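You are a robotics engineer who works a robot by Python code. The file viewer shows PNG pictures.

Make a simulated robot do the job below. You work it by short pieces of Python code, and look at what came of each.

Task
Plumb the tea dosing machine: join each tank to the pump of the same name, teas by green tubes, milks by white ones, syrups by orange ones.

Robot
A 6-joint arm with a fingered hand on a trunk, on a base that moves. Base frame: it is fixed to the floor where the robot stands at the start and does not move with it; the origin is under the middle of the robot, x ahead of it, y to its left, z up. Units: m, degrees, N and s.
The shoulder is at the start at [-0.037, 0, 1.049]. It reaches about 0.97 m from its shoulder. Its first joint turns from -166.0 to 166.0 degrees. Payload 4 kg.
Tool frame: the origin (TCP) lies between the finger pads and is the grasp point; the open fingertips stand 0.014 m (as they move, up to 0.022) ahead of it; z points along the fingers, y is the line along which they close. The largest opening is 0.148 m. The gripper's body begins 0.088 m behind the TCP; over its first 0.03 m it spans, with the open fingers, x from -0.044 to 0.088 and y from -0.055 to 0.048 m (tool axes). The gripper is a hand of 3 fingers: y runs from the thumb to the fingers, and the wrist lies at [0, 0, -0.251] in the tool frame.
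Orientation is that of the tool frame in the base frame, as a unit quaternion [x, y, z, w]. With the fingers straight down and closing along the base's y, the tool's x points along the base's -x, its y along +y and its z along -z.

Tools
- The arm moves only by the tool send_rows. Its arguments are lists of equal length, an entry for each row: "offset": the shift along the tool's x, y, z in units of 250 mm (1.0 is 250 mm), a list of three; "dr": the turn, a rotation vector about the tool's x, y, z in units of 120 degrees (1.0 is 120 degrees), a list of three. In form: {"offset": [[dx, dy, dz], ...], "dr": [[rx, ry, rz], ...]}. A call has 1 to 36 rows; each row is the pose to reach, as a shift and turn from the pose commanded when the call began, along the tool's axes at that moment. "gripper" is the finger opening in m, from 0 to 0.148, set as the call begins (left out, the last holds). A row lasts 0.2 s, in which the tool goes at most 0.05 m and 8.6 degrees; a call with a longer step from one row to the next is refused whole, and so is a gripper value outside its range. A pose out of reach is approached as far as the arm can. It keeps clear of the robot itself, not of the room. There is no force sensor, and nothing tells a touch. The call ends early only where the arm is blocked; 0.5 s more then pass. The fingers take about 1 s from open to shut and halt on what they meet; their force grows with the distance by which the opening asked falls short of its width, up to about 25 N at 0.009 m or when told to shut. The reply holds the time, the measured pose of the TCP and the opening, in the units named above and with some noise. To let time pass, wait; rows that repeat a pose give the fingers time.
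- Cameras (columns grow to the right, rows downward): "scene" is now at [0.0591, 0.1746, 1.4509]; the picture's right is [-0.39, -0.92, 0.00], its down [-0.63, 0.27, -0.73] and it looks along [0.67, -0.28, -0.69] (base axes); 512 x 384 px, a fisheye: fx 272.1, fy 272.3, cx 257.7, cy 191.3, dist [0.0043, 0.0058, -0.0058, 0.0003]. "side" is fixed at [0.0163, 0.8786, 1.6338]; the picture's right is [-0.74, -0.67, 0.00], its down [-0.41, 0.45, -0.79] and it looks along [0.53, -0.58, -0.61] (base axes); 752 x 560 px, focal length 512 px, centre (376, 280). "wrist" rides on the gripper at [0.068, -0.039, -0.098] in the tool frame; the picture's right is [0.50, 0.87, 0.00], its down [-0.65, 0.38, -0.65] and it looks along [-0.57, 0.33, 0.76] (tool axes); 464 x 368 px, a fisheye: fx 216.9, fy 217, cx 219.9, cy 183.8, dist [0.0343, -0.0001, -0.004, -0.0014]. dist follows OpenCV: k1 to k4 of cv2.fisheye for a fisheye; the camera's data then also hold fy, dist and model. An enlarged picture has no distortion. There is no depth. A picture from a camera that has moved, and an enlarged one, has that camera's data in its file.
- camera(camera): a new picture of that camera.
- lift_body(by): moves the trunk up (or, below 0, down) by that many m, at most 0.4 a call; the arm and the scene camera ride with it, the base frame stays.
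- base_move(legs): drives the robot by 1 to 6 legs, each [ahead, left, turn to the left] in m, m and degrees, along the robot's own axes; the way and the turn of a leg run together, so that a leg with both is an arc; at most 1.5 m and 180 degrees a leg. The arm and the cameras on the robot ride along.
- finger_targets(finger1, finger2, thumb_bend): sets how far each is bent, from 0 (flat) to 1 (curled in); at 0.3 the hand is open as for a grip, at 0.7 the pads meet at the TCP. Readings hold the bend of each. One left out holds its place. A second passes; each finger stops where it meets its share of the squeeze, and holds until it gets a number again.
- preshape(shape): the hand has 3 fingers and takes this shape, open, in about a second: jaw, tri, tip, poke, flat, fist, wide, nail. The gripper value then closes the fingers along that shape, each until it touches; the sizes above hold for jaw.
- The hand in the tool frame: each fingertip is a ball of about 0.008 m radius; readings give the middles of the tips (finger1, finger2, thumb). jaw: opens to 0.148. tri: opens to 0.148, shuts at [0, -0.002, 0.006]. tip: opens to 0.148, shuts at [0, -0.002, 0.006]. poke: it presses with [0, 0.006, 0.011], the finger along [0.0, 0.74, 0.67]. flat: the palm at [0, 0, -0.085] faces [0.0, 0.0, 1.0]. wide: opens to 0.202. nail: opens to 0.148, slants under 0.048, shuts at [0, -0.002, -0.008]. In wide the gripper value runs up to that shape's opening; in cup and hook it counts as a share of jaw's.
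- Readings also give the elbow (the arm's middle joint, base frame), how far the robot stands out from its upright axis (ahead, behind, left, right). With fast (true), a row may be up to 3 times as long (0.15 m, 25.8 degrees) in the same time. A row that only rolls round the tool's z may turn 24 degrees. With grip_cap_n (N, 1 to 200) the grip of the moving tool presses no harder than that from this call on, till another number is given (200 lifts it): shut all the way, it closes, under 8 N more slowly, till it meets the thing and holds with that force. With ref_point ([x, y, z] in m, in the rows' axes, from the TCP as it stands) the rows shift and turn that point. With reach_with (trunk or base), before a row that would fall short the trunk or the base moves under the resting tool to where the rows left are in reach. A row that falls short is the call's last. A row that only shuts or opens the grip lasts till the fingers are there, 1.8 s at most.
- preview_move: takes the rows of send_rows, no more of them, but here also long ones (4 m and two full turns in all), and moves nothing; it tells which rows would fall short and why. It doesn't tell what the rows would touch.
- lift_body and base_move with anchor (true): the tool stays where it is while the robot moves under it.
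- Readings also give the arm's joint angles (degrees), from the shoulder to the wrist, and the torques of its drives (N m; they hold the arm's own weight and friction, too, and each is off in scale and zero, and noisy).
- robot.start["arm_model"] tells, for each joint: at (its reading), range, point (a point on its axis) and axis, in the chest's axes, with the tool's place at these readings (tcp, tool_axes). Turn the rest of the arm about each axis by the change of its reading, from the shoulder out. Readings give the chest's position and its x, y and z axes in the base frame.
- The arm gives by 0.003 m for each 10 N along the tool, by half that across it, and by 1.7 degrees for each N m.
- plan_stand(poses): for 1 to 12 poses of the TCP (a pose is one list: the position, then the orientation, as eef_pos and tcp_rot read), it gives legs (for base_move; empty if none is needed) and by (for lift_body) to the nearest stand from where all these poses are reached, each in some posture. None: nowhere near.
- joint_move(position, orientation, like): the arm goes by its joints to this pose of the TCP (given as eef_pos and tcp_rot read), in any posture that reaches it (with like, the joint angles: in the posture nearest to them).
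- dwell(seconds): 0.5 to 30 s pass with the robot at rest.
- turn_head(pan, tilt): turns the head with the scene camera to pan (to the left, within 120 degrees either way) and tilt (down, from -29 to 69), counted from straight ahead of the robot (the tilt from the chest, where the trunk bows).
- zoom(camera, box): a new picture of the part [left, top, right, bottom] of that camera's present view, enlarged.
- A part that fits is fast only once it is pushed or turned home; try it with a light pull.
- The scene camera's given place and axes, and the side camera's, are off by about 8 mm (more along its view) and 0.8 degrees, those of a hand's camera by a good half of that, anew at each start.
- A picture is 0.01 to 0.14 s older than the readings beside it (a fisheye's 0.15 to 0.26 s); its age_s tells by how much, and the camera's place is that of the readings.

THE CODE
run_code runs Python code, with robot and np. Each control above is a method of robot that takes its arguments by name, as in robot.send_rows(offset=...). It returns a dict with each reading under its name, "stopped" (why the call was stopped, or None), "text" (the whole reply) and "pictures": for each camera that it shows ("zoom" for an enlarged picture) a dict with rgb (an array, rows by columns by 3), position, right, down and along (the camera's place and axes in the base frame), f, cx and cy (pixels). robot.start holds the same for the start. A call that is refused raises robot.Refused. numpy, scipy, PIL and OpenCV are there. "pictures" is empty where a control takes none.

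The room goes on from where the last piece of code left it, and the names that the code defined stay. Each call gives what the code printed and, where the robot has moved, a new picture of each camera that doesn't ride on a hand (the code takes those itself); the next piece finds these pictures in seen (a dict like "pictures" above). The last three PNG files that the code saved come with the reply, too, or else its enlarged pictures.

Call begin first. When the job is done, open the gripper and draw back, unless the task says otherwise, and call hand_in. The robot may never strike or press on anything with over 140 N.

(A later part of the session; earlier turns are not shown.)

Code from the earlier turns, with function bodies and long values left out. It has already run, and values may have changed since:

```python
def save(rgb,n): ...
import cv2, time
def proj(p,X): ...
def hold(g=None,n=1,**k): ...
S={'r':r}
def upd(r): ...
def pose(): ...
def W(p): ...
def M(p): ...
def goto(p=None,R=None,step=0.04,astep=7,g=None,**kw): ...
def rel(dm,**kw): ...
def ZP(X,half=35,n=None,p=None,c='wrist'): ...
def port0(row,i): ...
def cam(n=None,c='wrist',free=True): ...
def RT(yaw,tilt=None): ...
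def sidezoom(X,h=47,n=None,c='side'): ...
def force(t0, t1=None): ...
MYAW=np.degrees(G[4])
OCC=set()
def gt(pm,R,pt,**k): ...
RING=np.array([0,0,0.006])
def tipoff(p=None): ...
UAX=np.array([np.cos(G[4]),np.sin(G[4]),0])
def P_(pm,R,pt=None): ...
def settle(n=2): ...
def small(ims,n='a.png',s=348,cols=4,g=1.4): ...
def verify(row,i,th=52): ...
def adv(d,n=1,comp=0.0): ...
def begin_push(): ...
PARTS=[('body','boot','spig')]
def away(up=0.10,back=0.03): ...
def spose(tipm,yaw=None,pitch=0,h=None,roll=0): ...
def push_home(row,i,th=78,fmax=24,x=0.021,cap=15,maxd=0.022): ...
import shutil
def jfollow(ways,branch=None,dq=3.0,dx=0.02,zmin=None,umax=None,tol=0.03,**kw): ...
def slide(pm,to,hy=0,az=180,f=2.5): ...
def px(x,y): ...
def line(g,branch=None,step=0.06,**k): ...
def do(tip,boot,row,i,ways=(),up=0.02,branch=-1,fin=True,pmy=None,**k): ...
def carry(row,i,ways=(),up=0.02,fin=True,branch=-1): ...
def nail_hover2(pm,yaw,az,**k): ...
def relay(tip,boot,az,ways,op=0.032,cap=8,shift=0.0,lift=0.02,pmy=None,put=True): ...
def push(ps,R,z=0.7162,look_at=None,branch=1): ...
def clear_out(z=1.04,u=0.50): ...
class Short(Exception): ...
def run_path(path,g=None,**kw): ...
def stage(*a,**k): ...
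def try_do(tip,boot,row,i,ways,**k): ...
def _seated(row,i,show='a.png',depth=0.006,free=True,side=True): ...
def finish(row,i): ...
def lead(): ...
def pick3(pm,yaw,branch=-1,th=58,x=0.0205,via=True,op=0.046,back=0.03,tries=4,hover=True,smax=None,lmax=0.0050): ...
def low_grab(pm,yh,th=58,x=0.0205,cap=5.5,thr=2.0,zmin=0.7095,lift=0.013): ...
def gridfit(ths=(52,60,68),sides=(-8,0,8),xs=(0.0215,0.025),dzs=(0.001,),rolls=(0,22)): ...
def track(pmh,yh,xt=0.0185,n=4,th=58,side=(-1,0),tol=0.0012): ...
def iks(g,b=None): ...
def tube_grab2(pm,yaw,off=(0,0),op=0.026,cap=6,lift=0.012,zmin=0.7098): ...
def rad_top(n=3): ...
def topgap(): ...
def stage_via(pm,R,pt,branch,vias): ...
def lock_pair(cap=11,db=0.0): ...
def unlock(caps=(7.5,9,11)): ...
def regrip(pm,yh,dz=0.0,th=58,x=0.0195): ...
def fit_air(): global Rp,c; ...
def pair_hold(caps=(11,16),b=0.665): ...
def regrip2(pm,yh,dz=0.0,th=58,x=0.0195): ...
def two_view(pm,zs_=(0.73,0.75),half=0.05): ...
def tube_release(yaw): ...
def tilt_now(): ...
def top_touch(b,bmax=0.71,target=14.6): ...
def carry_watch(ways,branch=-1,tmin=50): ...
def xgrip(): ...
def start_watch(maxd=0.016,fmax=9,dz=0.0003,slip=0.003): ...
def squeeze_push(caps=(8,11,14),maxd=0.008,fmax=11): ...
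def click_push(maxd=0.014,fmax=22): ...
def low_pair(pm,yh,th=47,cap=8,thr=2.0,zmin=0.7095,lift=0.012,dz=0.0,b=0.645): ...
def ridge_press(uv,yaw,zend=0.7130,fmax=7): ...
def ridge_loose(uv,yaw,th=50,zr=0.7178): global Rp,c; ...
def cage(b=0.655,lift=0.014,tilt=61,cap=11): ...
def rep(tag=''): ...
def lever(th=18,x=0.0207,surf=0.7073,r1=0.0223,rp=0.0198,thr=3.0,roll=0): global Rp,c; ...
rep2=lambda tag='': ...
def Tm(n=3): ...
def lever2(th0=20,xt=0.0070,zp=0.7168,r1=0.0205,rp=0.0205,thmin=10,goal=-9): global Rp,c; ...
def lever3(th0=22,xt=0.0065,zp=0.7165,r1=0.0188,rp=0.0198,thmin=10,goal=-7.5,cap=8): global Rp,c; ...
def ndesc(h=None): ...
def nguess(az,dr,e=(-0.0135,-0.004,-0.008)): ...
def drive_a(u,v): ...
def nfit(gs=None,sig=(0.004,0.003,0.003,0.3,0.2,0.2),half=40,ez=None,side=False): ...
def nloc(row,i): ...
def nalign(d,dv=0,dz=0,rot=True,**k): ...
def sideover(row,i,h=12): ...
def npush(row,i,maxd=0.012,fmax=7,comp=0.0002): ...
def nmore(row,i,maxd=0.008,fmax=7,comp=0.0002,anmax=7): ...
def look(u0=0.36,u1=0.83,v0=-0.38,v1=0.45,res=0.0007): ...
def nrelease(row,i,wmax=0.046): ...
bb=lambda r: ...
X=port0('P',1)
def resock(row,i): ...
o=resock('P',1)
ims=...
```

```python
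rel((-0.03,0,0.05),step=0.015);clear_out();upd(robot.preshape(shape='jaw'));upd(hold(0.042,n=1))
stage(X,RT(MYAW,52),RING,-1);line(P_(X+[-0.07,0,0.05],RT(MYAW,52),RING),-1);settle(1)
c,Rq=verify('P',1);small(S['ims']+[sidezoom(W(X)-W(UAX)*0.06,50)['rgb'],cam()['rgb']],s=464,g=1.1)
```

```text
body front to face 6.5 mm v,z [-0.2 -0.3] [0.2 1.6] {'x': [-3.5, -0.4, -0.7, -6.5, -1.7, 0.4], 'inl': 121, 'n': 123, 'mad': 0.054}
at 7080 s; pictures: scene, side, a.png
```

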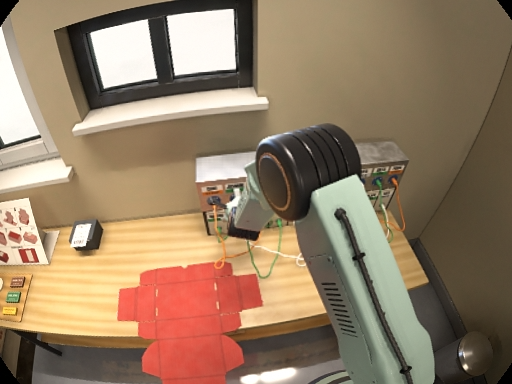

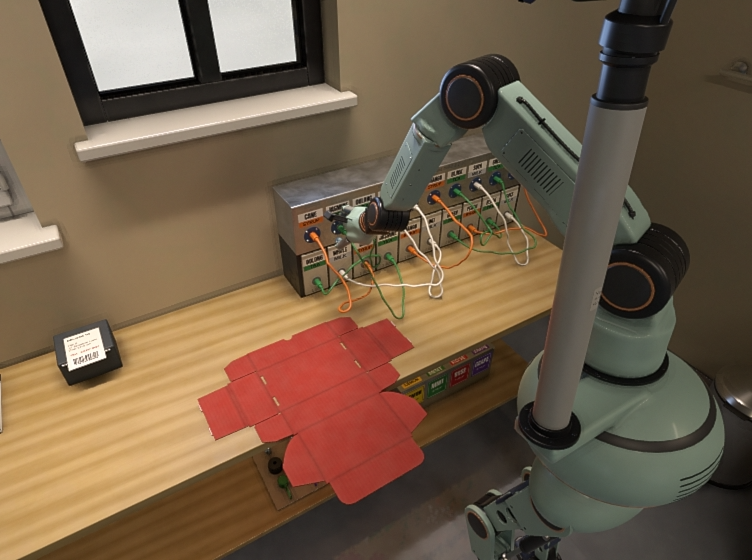

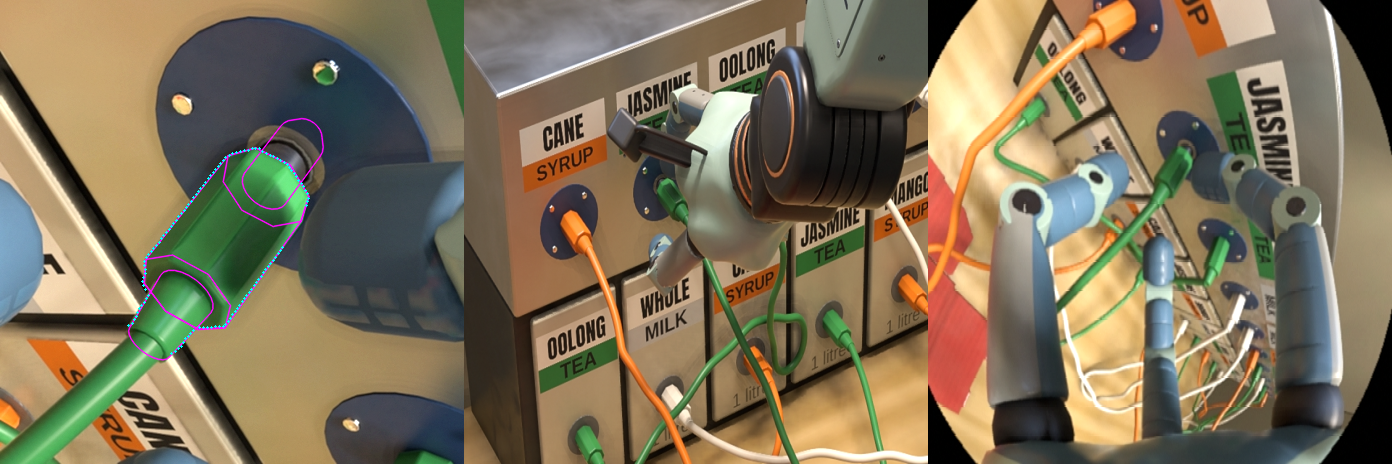

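```python
ims=push_home('P',1,th=76);c,Rq=verify('P',1);ims+=S['ims'];ims.append(ZP(W(X-UAX*0.015),30)['rgb']);small(ims,s=400,g=1.0)
```

```text
[1.2 0.1 0.6] [[-7.8, -12.3, 6.2], [-6.9, 12.0, 5.8], [11.6, -0.8, 4.4]]
click False [(0, 0.6, 1.3, 0.1, 0.6), (2, 1.1, -3.2, 0.2, 0.2), (4, 1.6, -6.3, 0.4, -0.0), (6, 2.5, -9.1, -0.3, 0.4), (8, 2.9, -10.5, -0.4, 0.1), (10, 5.4, -12.3, -0.6, 1.6), (12, 6.7, -10.8, -1.0, 0.5), (14, 7.1, -15.0, -1.1, 1.3), (16, 7.8, -17.6, -0.6, 1.4), (18, 8.8, -21.2, -0.6, 3.8), (20, 10.7, -22.2, 0.1, 2.0), (22, 12.2, -24.2, -0.5, 1.9)] [[-8.8, -10.7, 5.0], [-7.1, 10.8, 4.8], [7.5, 0.5, 3.0]]
body front to face -0.2 mm v,z [-0.   0.4] [-0.7 -0.2] {'x': [3.2, 0.2, 0.4, 12.2, 0.0, -0.5], 'inl': 120, 'n': 125, 'mad': 0.065}
at 7105 s; pictures: scene, side, a.png
```

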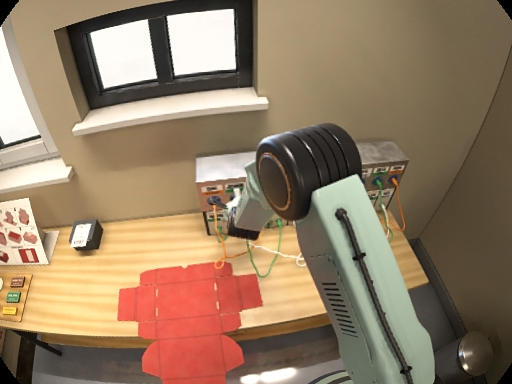

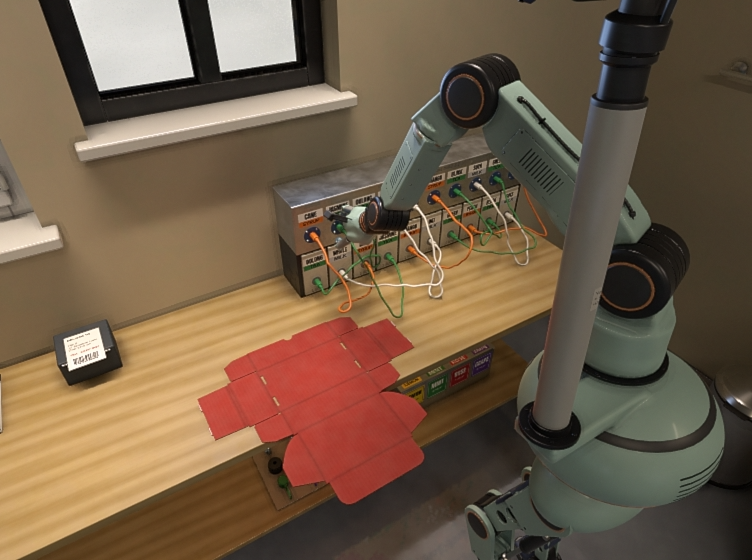

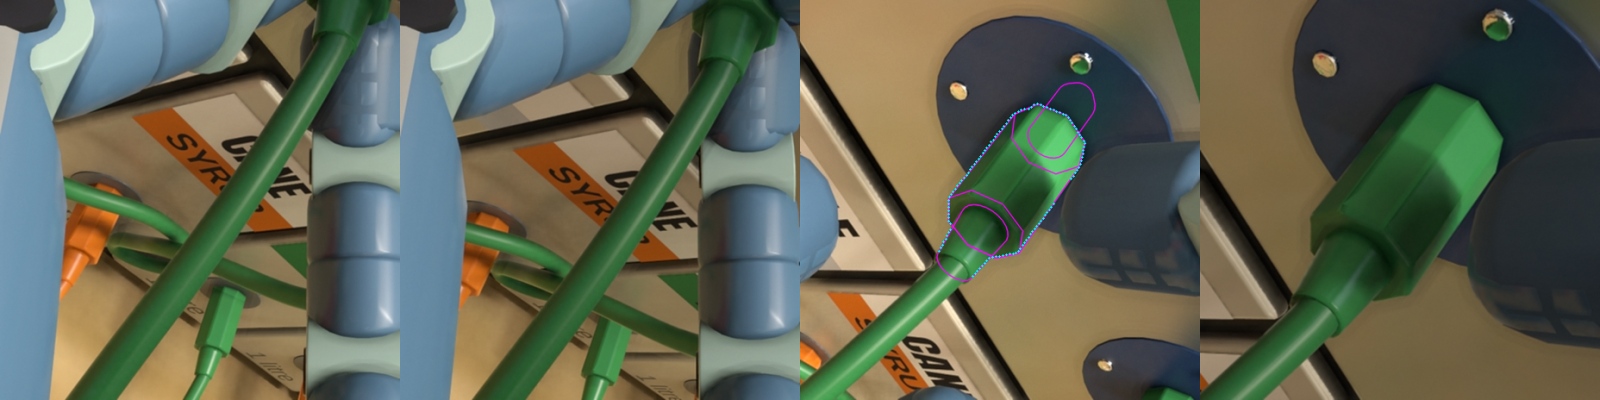

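```python
OCC.add(('P',1));away(0.10,0.06);clear_out();stage((0.58,0.33,1.06),RT(0,25),np.zeros(3),1,z=1.06);upd(hold(0.11,n=3))
TIL={}
def shot(row,i,p):
    X=W(port0(row,i)-UAX*0.012);z=ZP(X,31,None,p);uv=proj(z,X);s=int(0.034*z['f']/np.linalg.norm(X-z['position']));H_,W_=z['rgb'].shape[:2]
    A=np.float32([[1,0,s-uv[0]],[0,1,s-uv[1]]]);im=cv2.warpAffine(z['rgb'],A,(2*s,2*s));im=cv2.resize(im,(300,300),interpolation=cv2.INTER_CUBIC);im=np.clip(im*(120/max(60,im.mean())),0,255).astype(np.uint8)
    cv2.putText(im,row+str(i),(4,22),0,0.8,(255,255,0),2);return im
for k in range(5):
    v=0.364-0.156*k-0.05
    line(P_((0.66,v,1.03),RT(0,25),np.zeros(3)),1,step=0.08);settle(2);p=cam()
    for i in (2*k,2*k+1):
        for row in 'PT': TIL[row,i]=shot(row,i,p)
save(np.vstack([np.hstack([TIL[r,i] for i in range(5)]) for r in 'PT']),'a.png');save(np.vstack([np.hstack([TIL[r,i] for i in range(5,10)]) for r in 'PT']),'b.png')
```

```text
at 7127 s; pictures: scene, side, a.png, b.png
```

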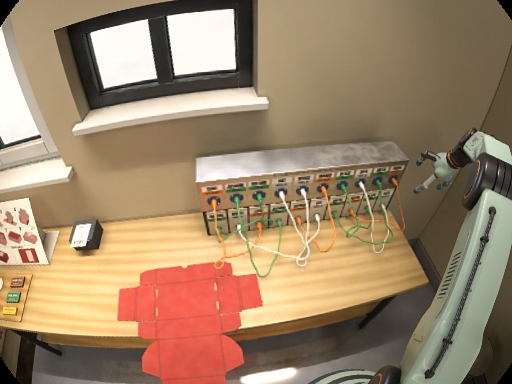

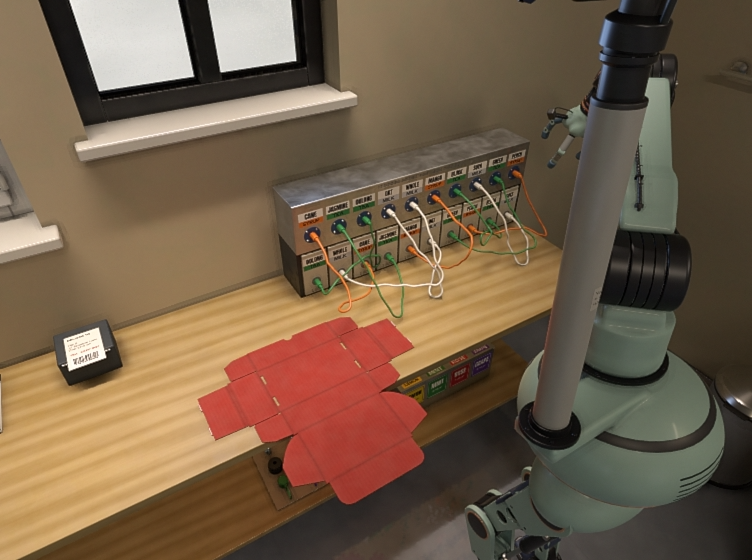

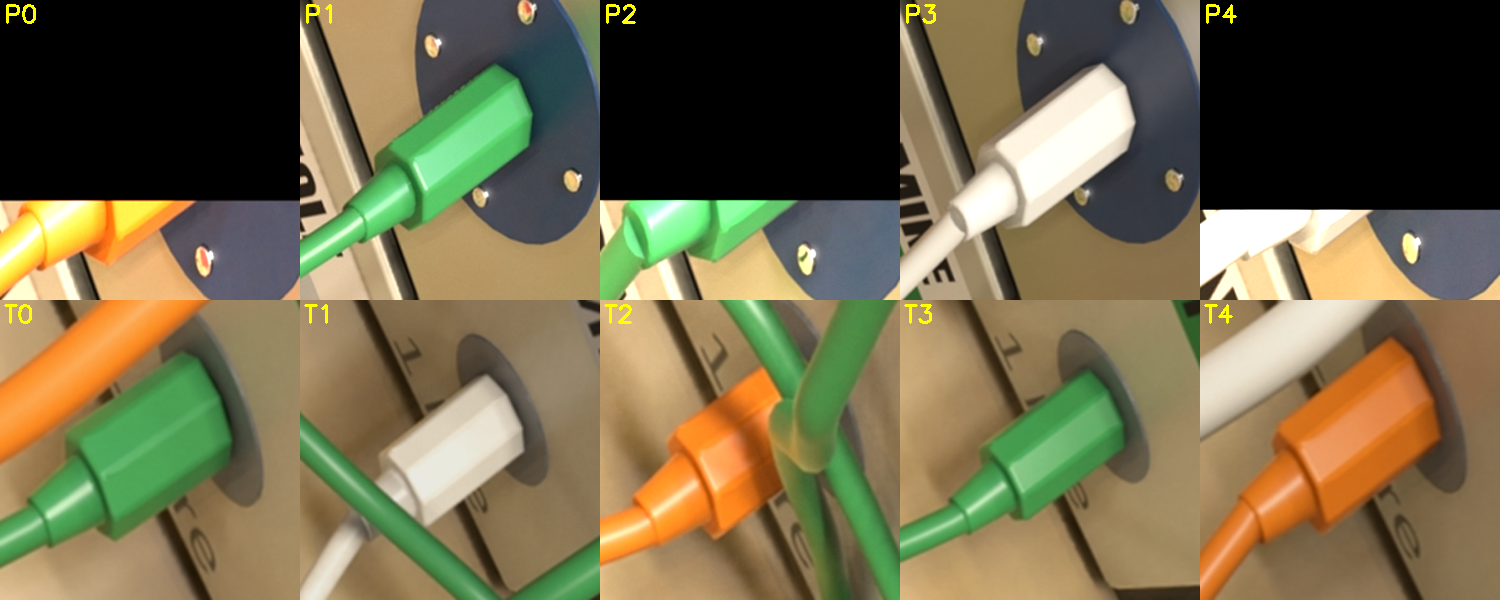

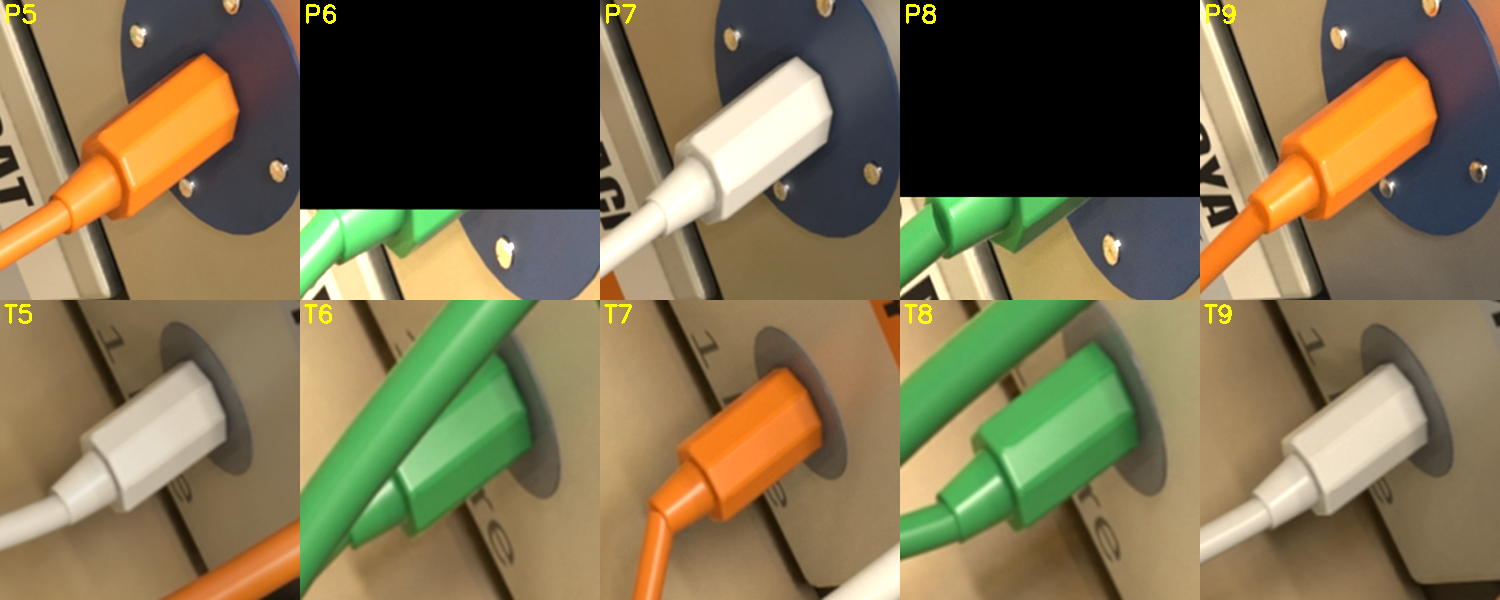

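```python
TIL2={};ex=[]
for k in range(4,-1,-1):
    v=0.364-0.156*k-0.05+0.078
    line(P_((0.66,v,1.03),RT(0,25),np.zeros(3)),1,step=0.08);settle(2);p=cam()
    for row in 'PT': TIL2[row,2*k]=shot(row,2*k,p)
save(np.vstack([np.hstack([TIL2[r,i] for i in range(0,10,2)]) for r in 'PT']),'a.png')
im=sidezoom(W(port0('T',2)-UAX*0.01),14)['rgb'];save(im,'b.png')
```

```text
at 7141 s; pictures: scene, side, a.png, b.png
```

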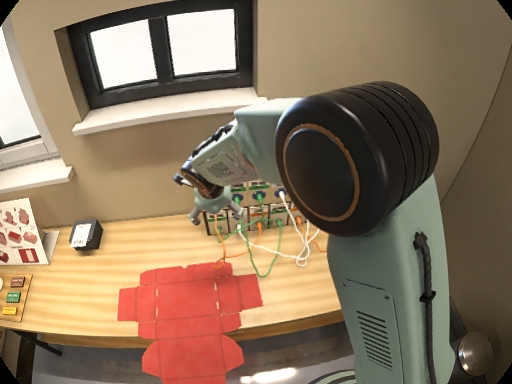

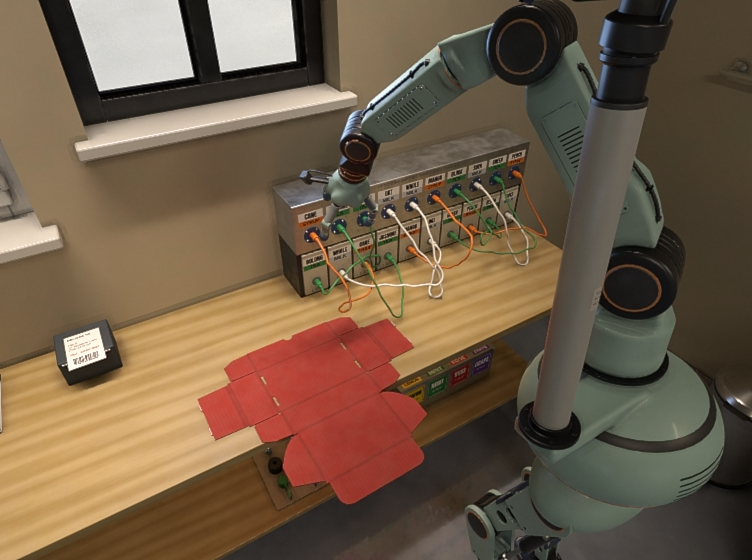

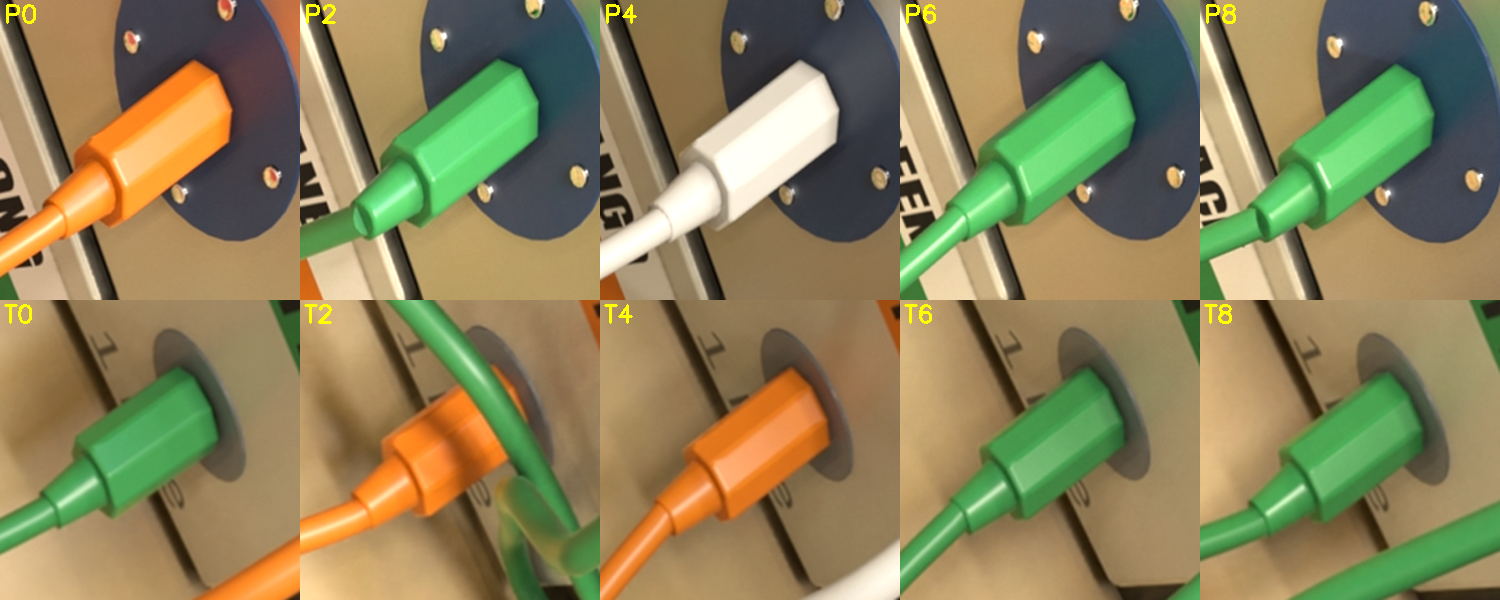

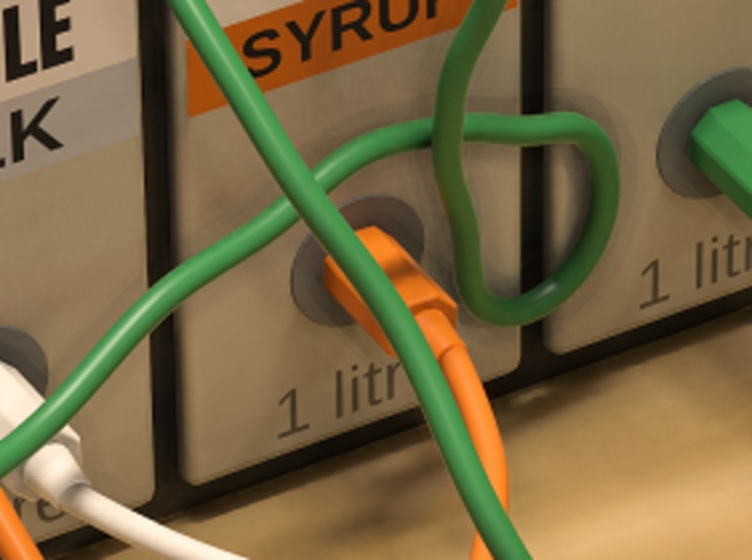

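```python
upd(hold(0.10,n=1));look(0.20,0.83,-0.42,0.83,res=0.001);shutil.copy('a.png','t.png')
p=cam(c='scene')
ims=[]
for v in (0.25,-0.13):
    z=ZP(W((0.75,v,0.81)),50,None,p,c='scene');ims.append(cv2.resize(z['rgb'],None,fx=1.55,fy=1.55,interpolation=cv2.INTER_CUBIC))
save(np.hstack(ims),'b.png')
s0=robot.start['pictures']['side']['rgb'];s1=robot.camera(camera='side')['pictures']['side']['rgb'];save(np.hstack([s0,((s0.astype(int)+s1)//2).astype(np.uint8)]),'c.png')
```

```text
at 7149 s; pictures: scene, side, t.png, b.png, c.png
```

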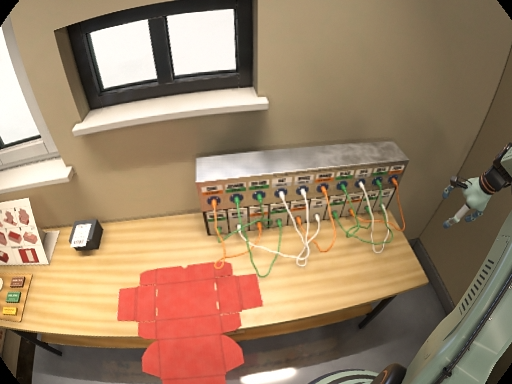

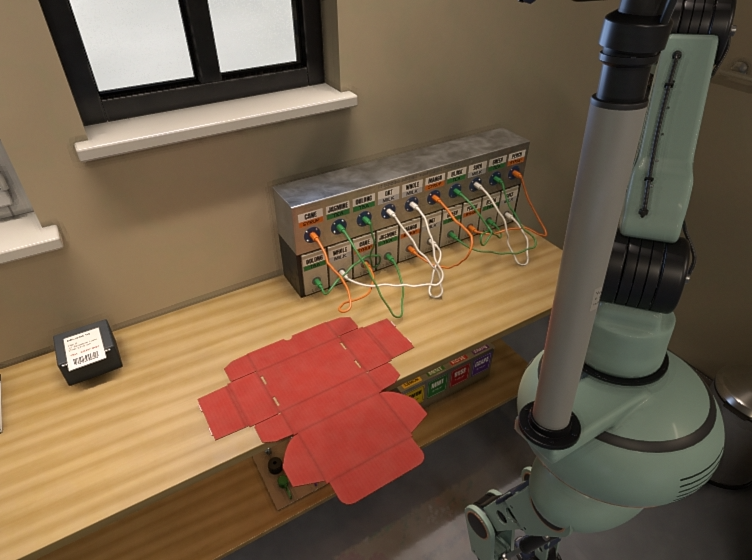

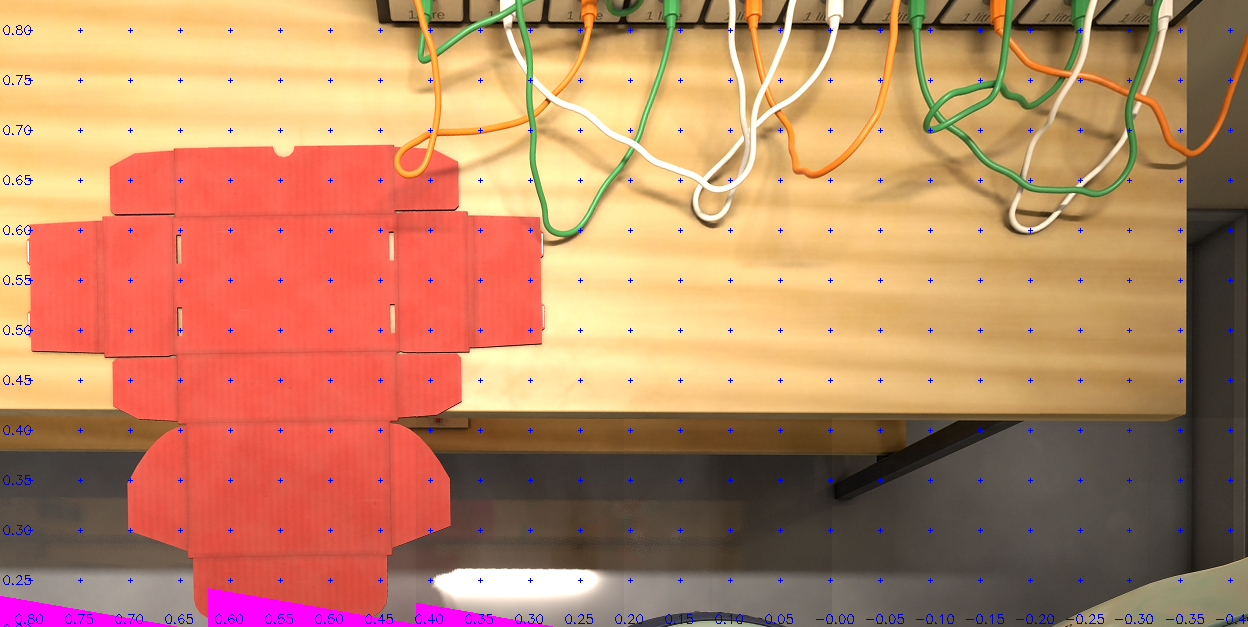

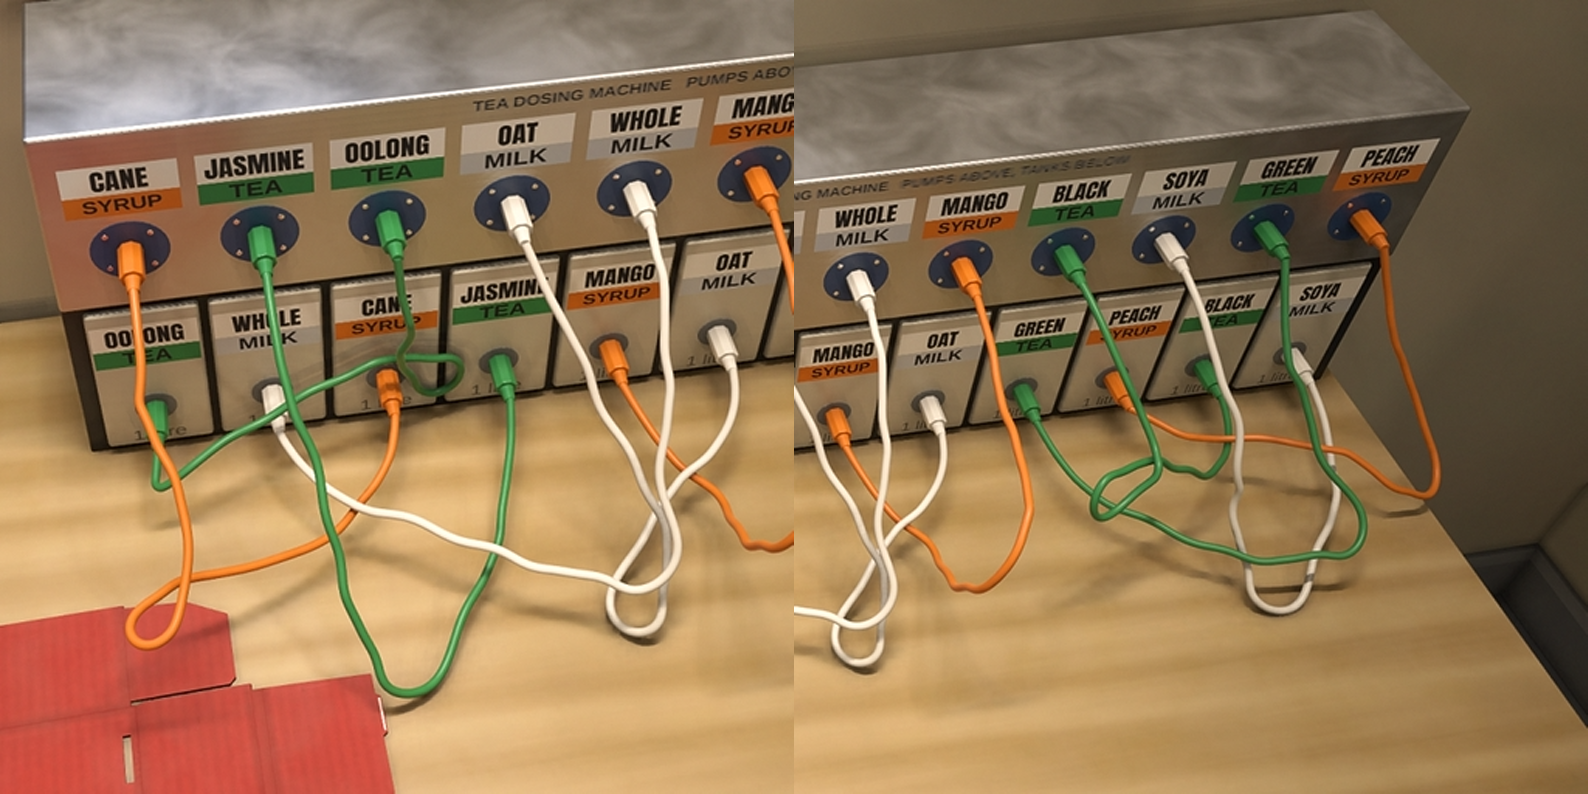

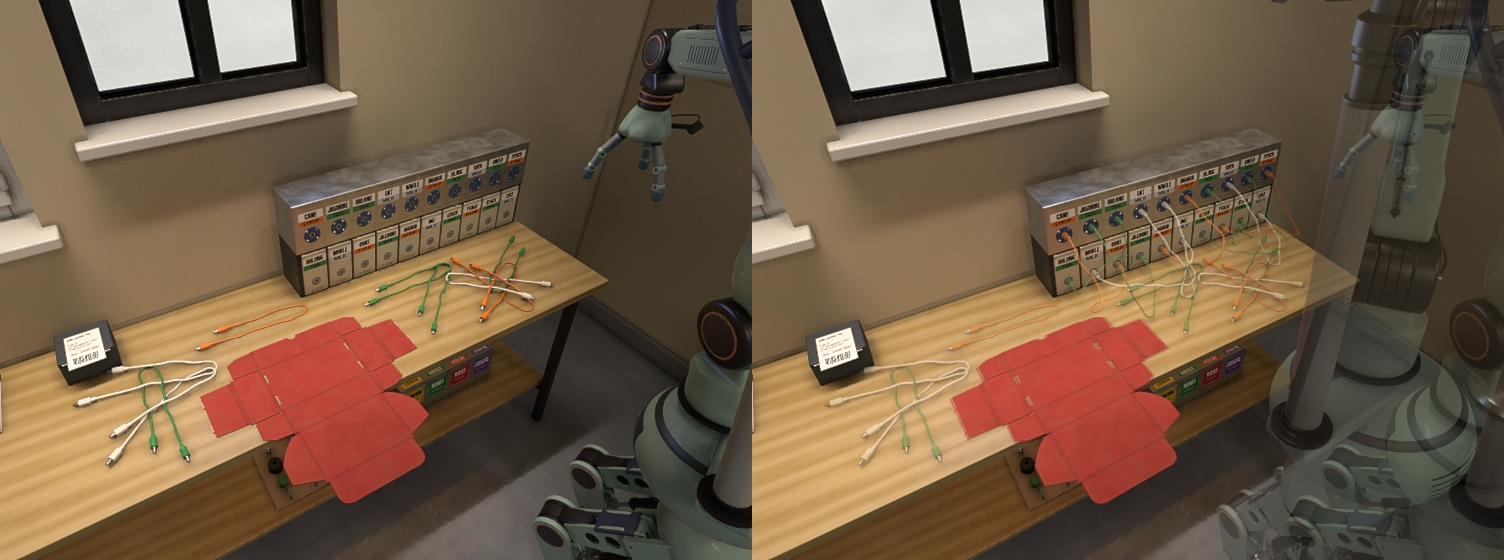

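```python
def pull_test(row,i,fmax=4.5):
    X=port0(row,i);R=RT(MYAW,76);verify(row,i);Xr=X-UAX*0.017
    upd(hold(0.028,n=2,grip_cap_n=14));gt(Xr-UAX*0.012,R,RING,step=0.006,astep=3);gt(Xr,R,RING,step=0.004);begin_push();upd(hold(0.0,n=1));upd(hold(n=2));S['F']=force(S['t0']);adv(0,comp=0.0004)
    while S['tot']>-0.005:
        F=adv(-0.001,comp=0.0003)
        if F[0]>fmax: break
    print('pull',S['log']);rel(UAX*max(0,F[0])*0.00035,step=0.002);upd(hold(0.024,n=3));rel(-UAX*0.012,step=0.005);upd(hold(0.04,n=2));verify(row,i);return S['ims']+[ZP(W(X-UAX*0.015),30)['rgb']]
upd(hold(0.042,n=1));line(P_((0.55,0.33,1.07),RT(0,15),np.zeros(3)),1,step=0.12,dq=3.8,dx=0.04);ims=[]
X=port0('P',1);stage(X,RT(MYAW,52),RING,-1);line(P_(X+[-0.07,0,0.05],RT(MYAW,52),RING),-1);settle(1);ims+=pull_test('P',1)
line(P_(X+[-0.07,0,0.075],RT(MYAW,52),RING),-1);X=port0('P',0);line(P_(X+[-0.07,0,0.075],RT(MYAW,52),RING),-1);settle(1);ims+=pull_test('P',0)
small(ims,s=400,g=1)
```

```text
body front to face -0.3 mm v,z [0.4 0.7] [-0.9 -0.3] {'x': [3.3, 0.8, 0.5, 11.3, -0.1, -0.7], 'inl': 129, 'n': 128, 'mad': 0.086}
pull [(0, 0.7, -0.6, 1.4, -0.1), (-1, 0.5, 0.4, 0.2, 1.0), (-2, 0.8, 1.8, 0.5, 0.9), (-3, 0.5, 3.3, 1.2, 1.3), (-4, 0.3, 7.7, 1.1, 0.3)]
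body front to face -0.8 mm v,z [0.4 0.5] [-0.5 -0.6] {'x': [3.8, 0.4, 0.7, -10.4, 0.6, -0.2], 'inl': 115, 'n': 115, 'mad': 0.06}
body front to face -1.2 mm v,z [0.2 0.3] [-0.8 -0.6] {'x': [4.2, 0.5, 0.3, 10.8, 0.3, -0.7], 'inl': 115, 'n': 116, 'mad': 0.072}
pull [(0, -0.7, 0.3, 0.6, -0.1), (-1, -0.6, 1.5, 0.2, 0.8), (-2, -0.8, 5.5, -0.1, -0.5)]
body front to face -0.6 mm v,z [0.5 0.3] [-1. -1.] {'x': [3.6, 0.8, 0.3, 11.2, 0.5, -1.1], 'inl': 117, 'n': 118, 'mad': 0.077}
at 7204 s; pictures: scene, side, a.png
```

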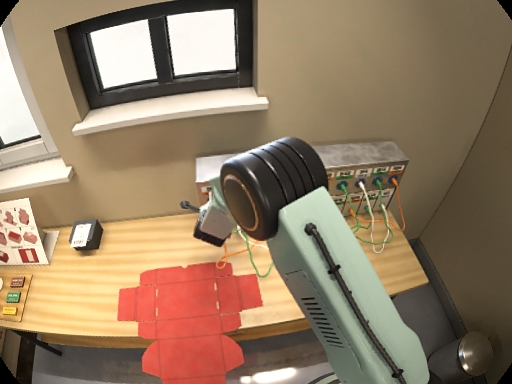

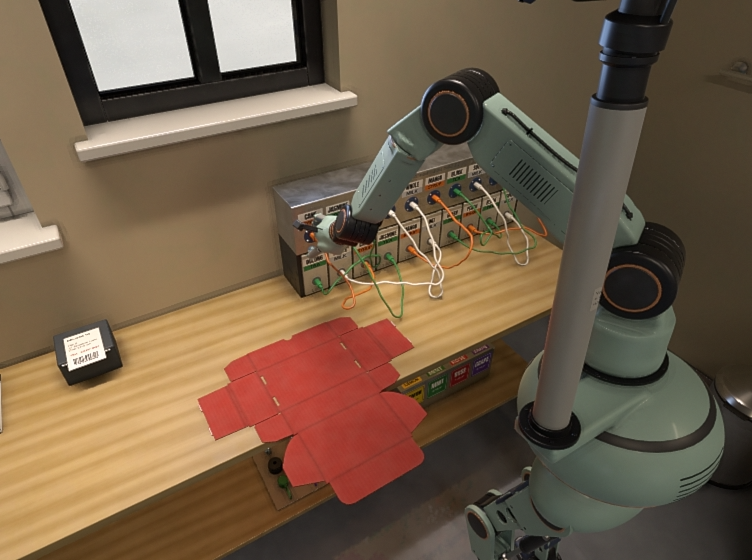

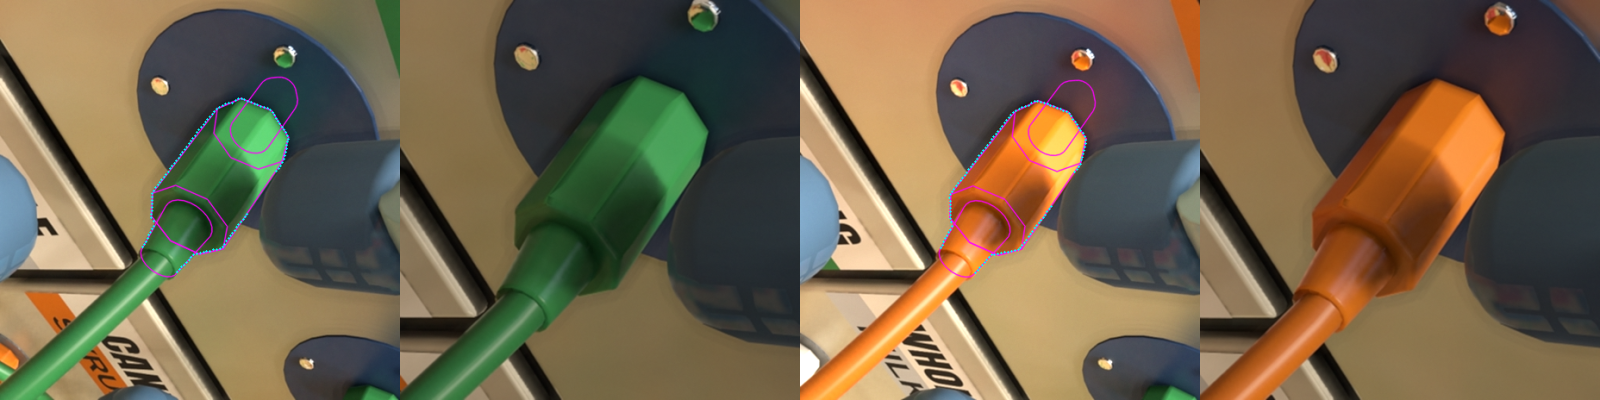

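```python
away(0.10,0.07);clear_out();upd(hold(0.10,n=3));look(0.40,0.83,-0.42,0.53,res=0.0008);upd(robot.dwell(seconds=5))
p=cam(c='scene');ims=[]
for v in (0.25,-0.13):
    z=ZP(W((0.75,v,0.81)),50,None,p,c='scene');ims.append(cv2.resize(z['rgb'],None,fx=1.55,fy=1.55,interpolation=cv2.INTER_CUBIC))
save(np.hstack(ims),'a.png');print(M(pose()[0]),S['r']['width'],len(OCC))
```

```text
[ 0.4805 -0.2814  1.0717] 0.0984 20
at 7223 s; pictures: scene, side, a.png
```

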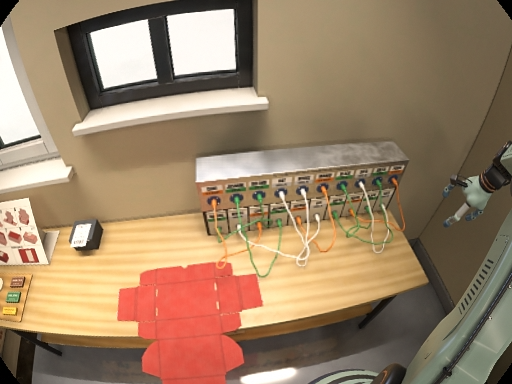

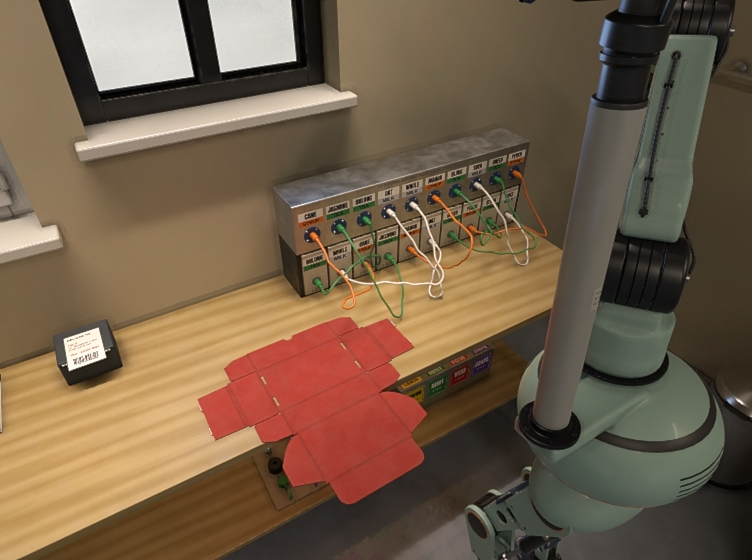

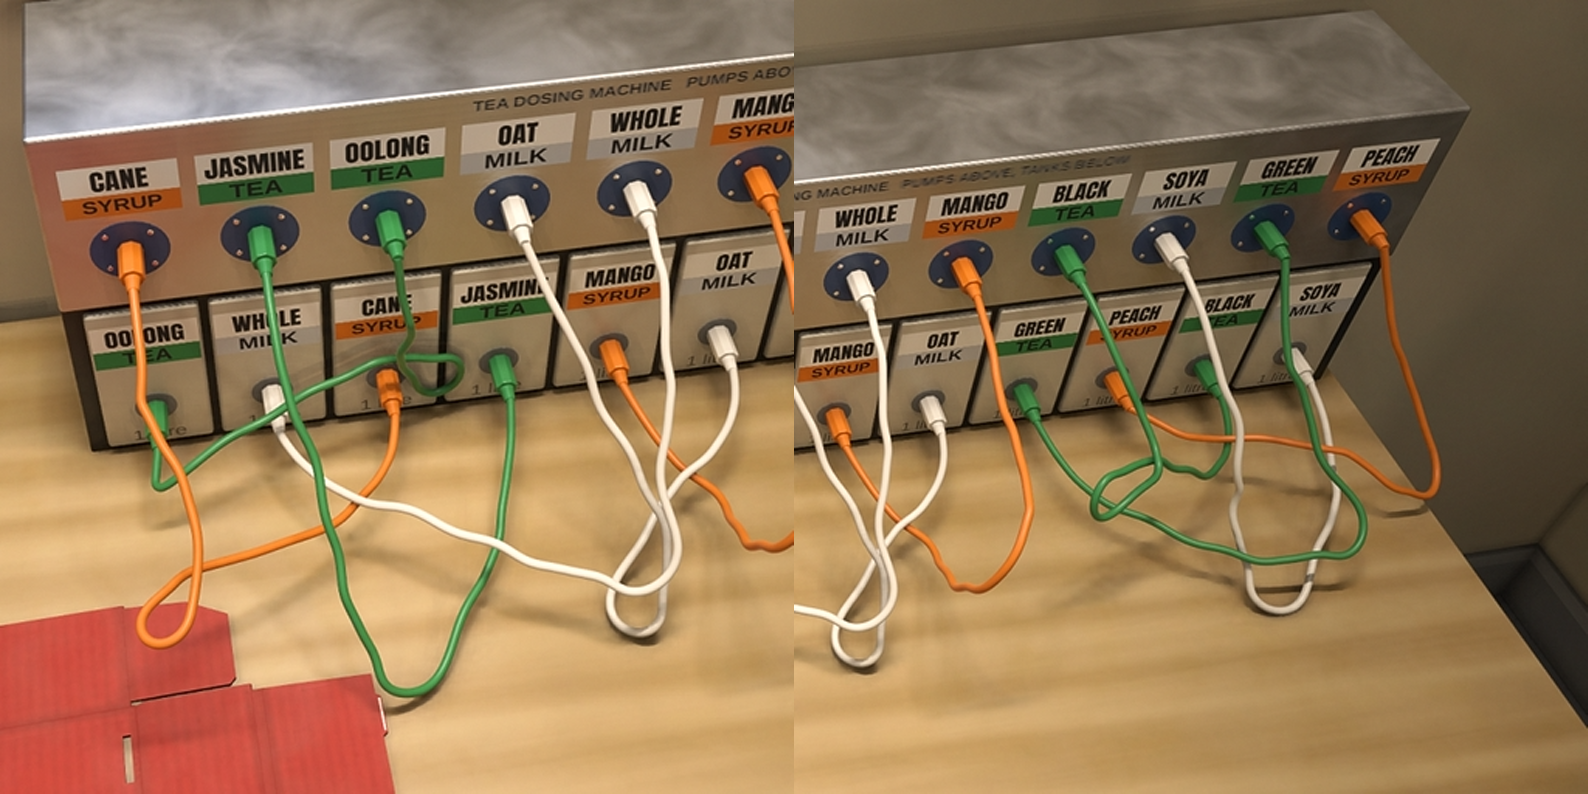

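Request:
hand_in()

```text
Handed in.
```

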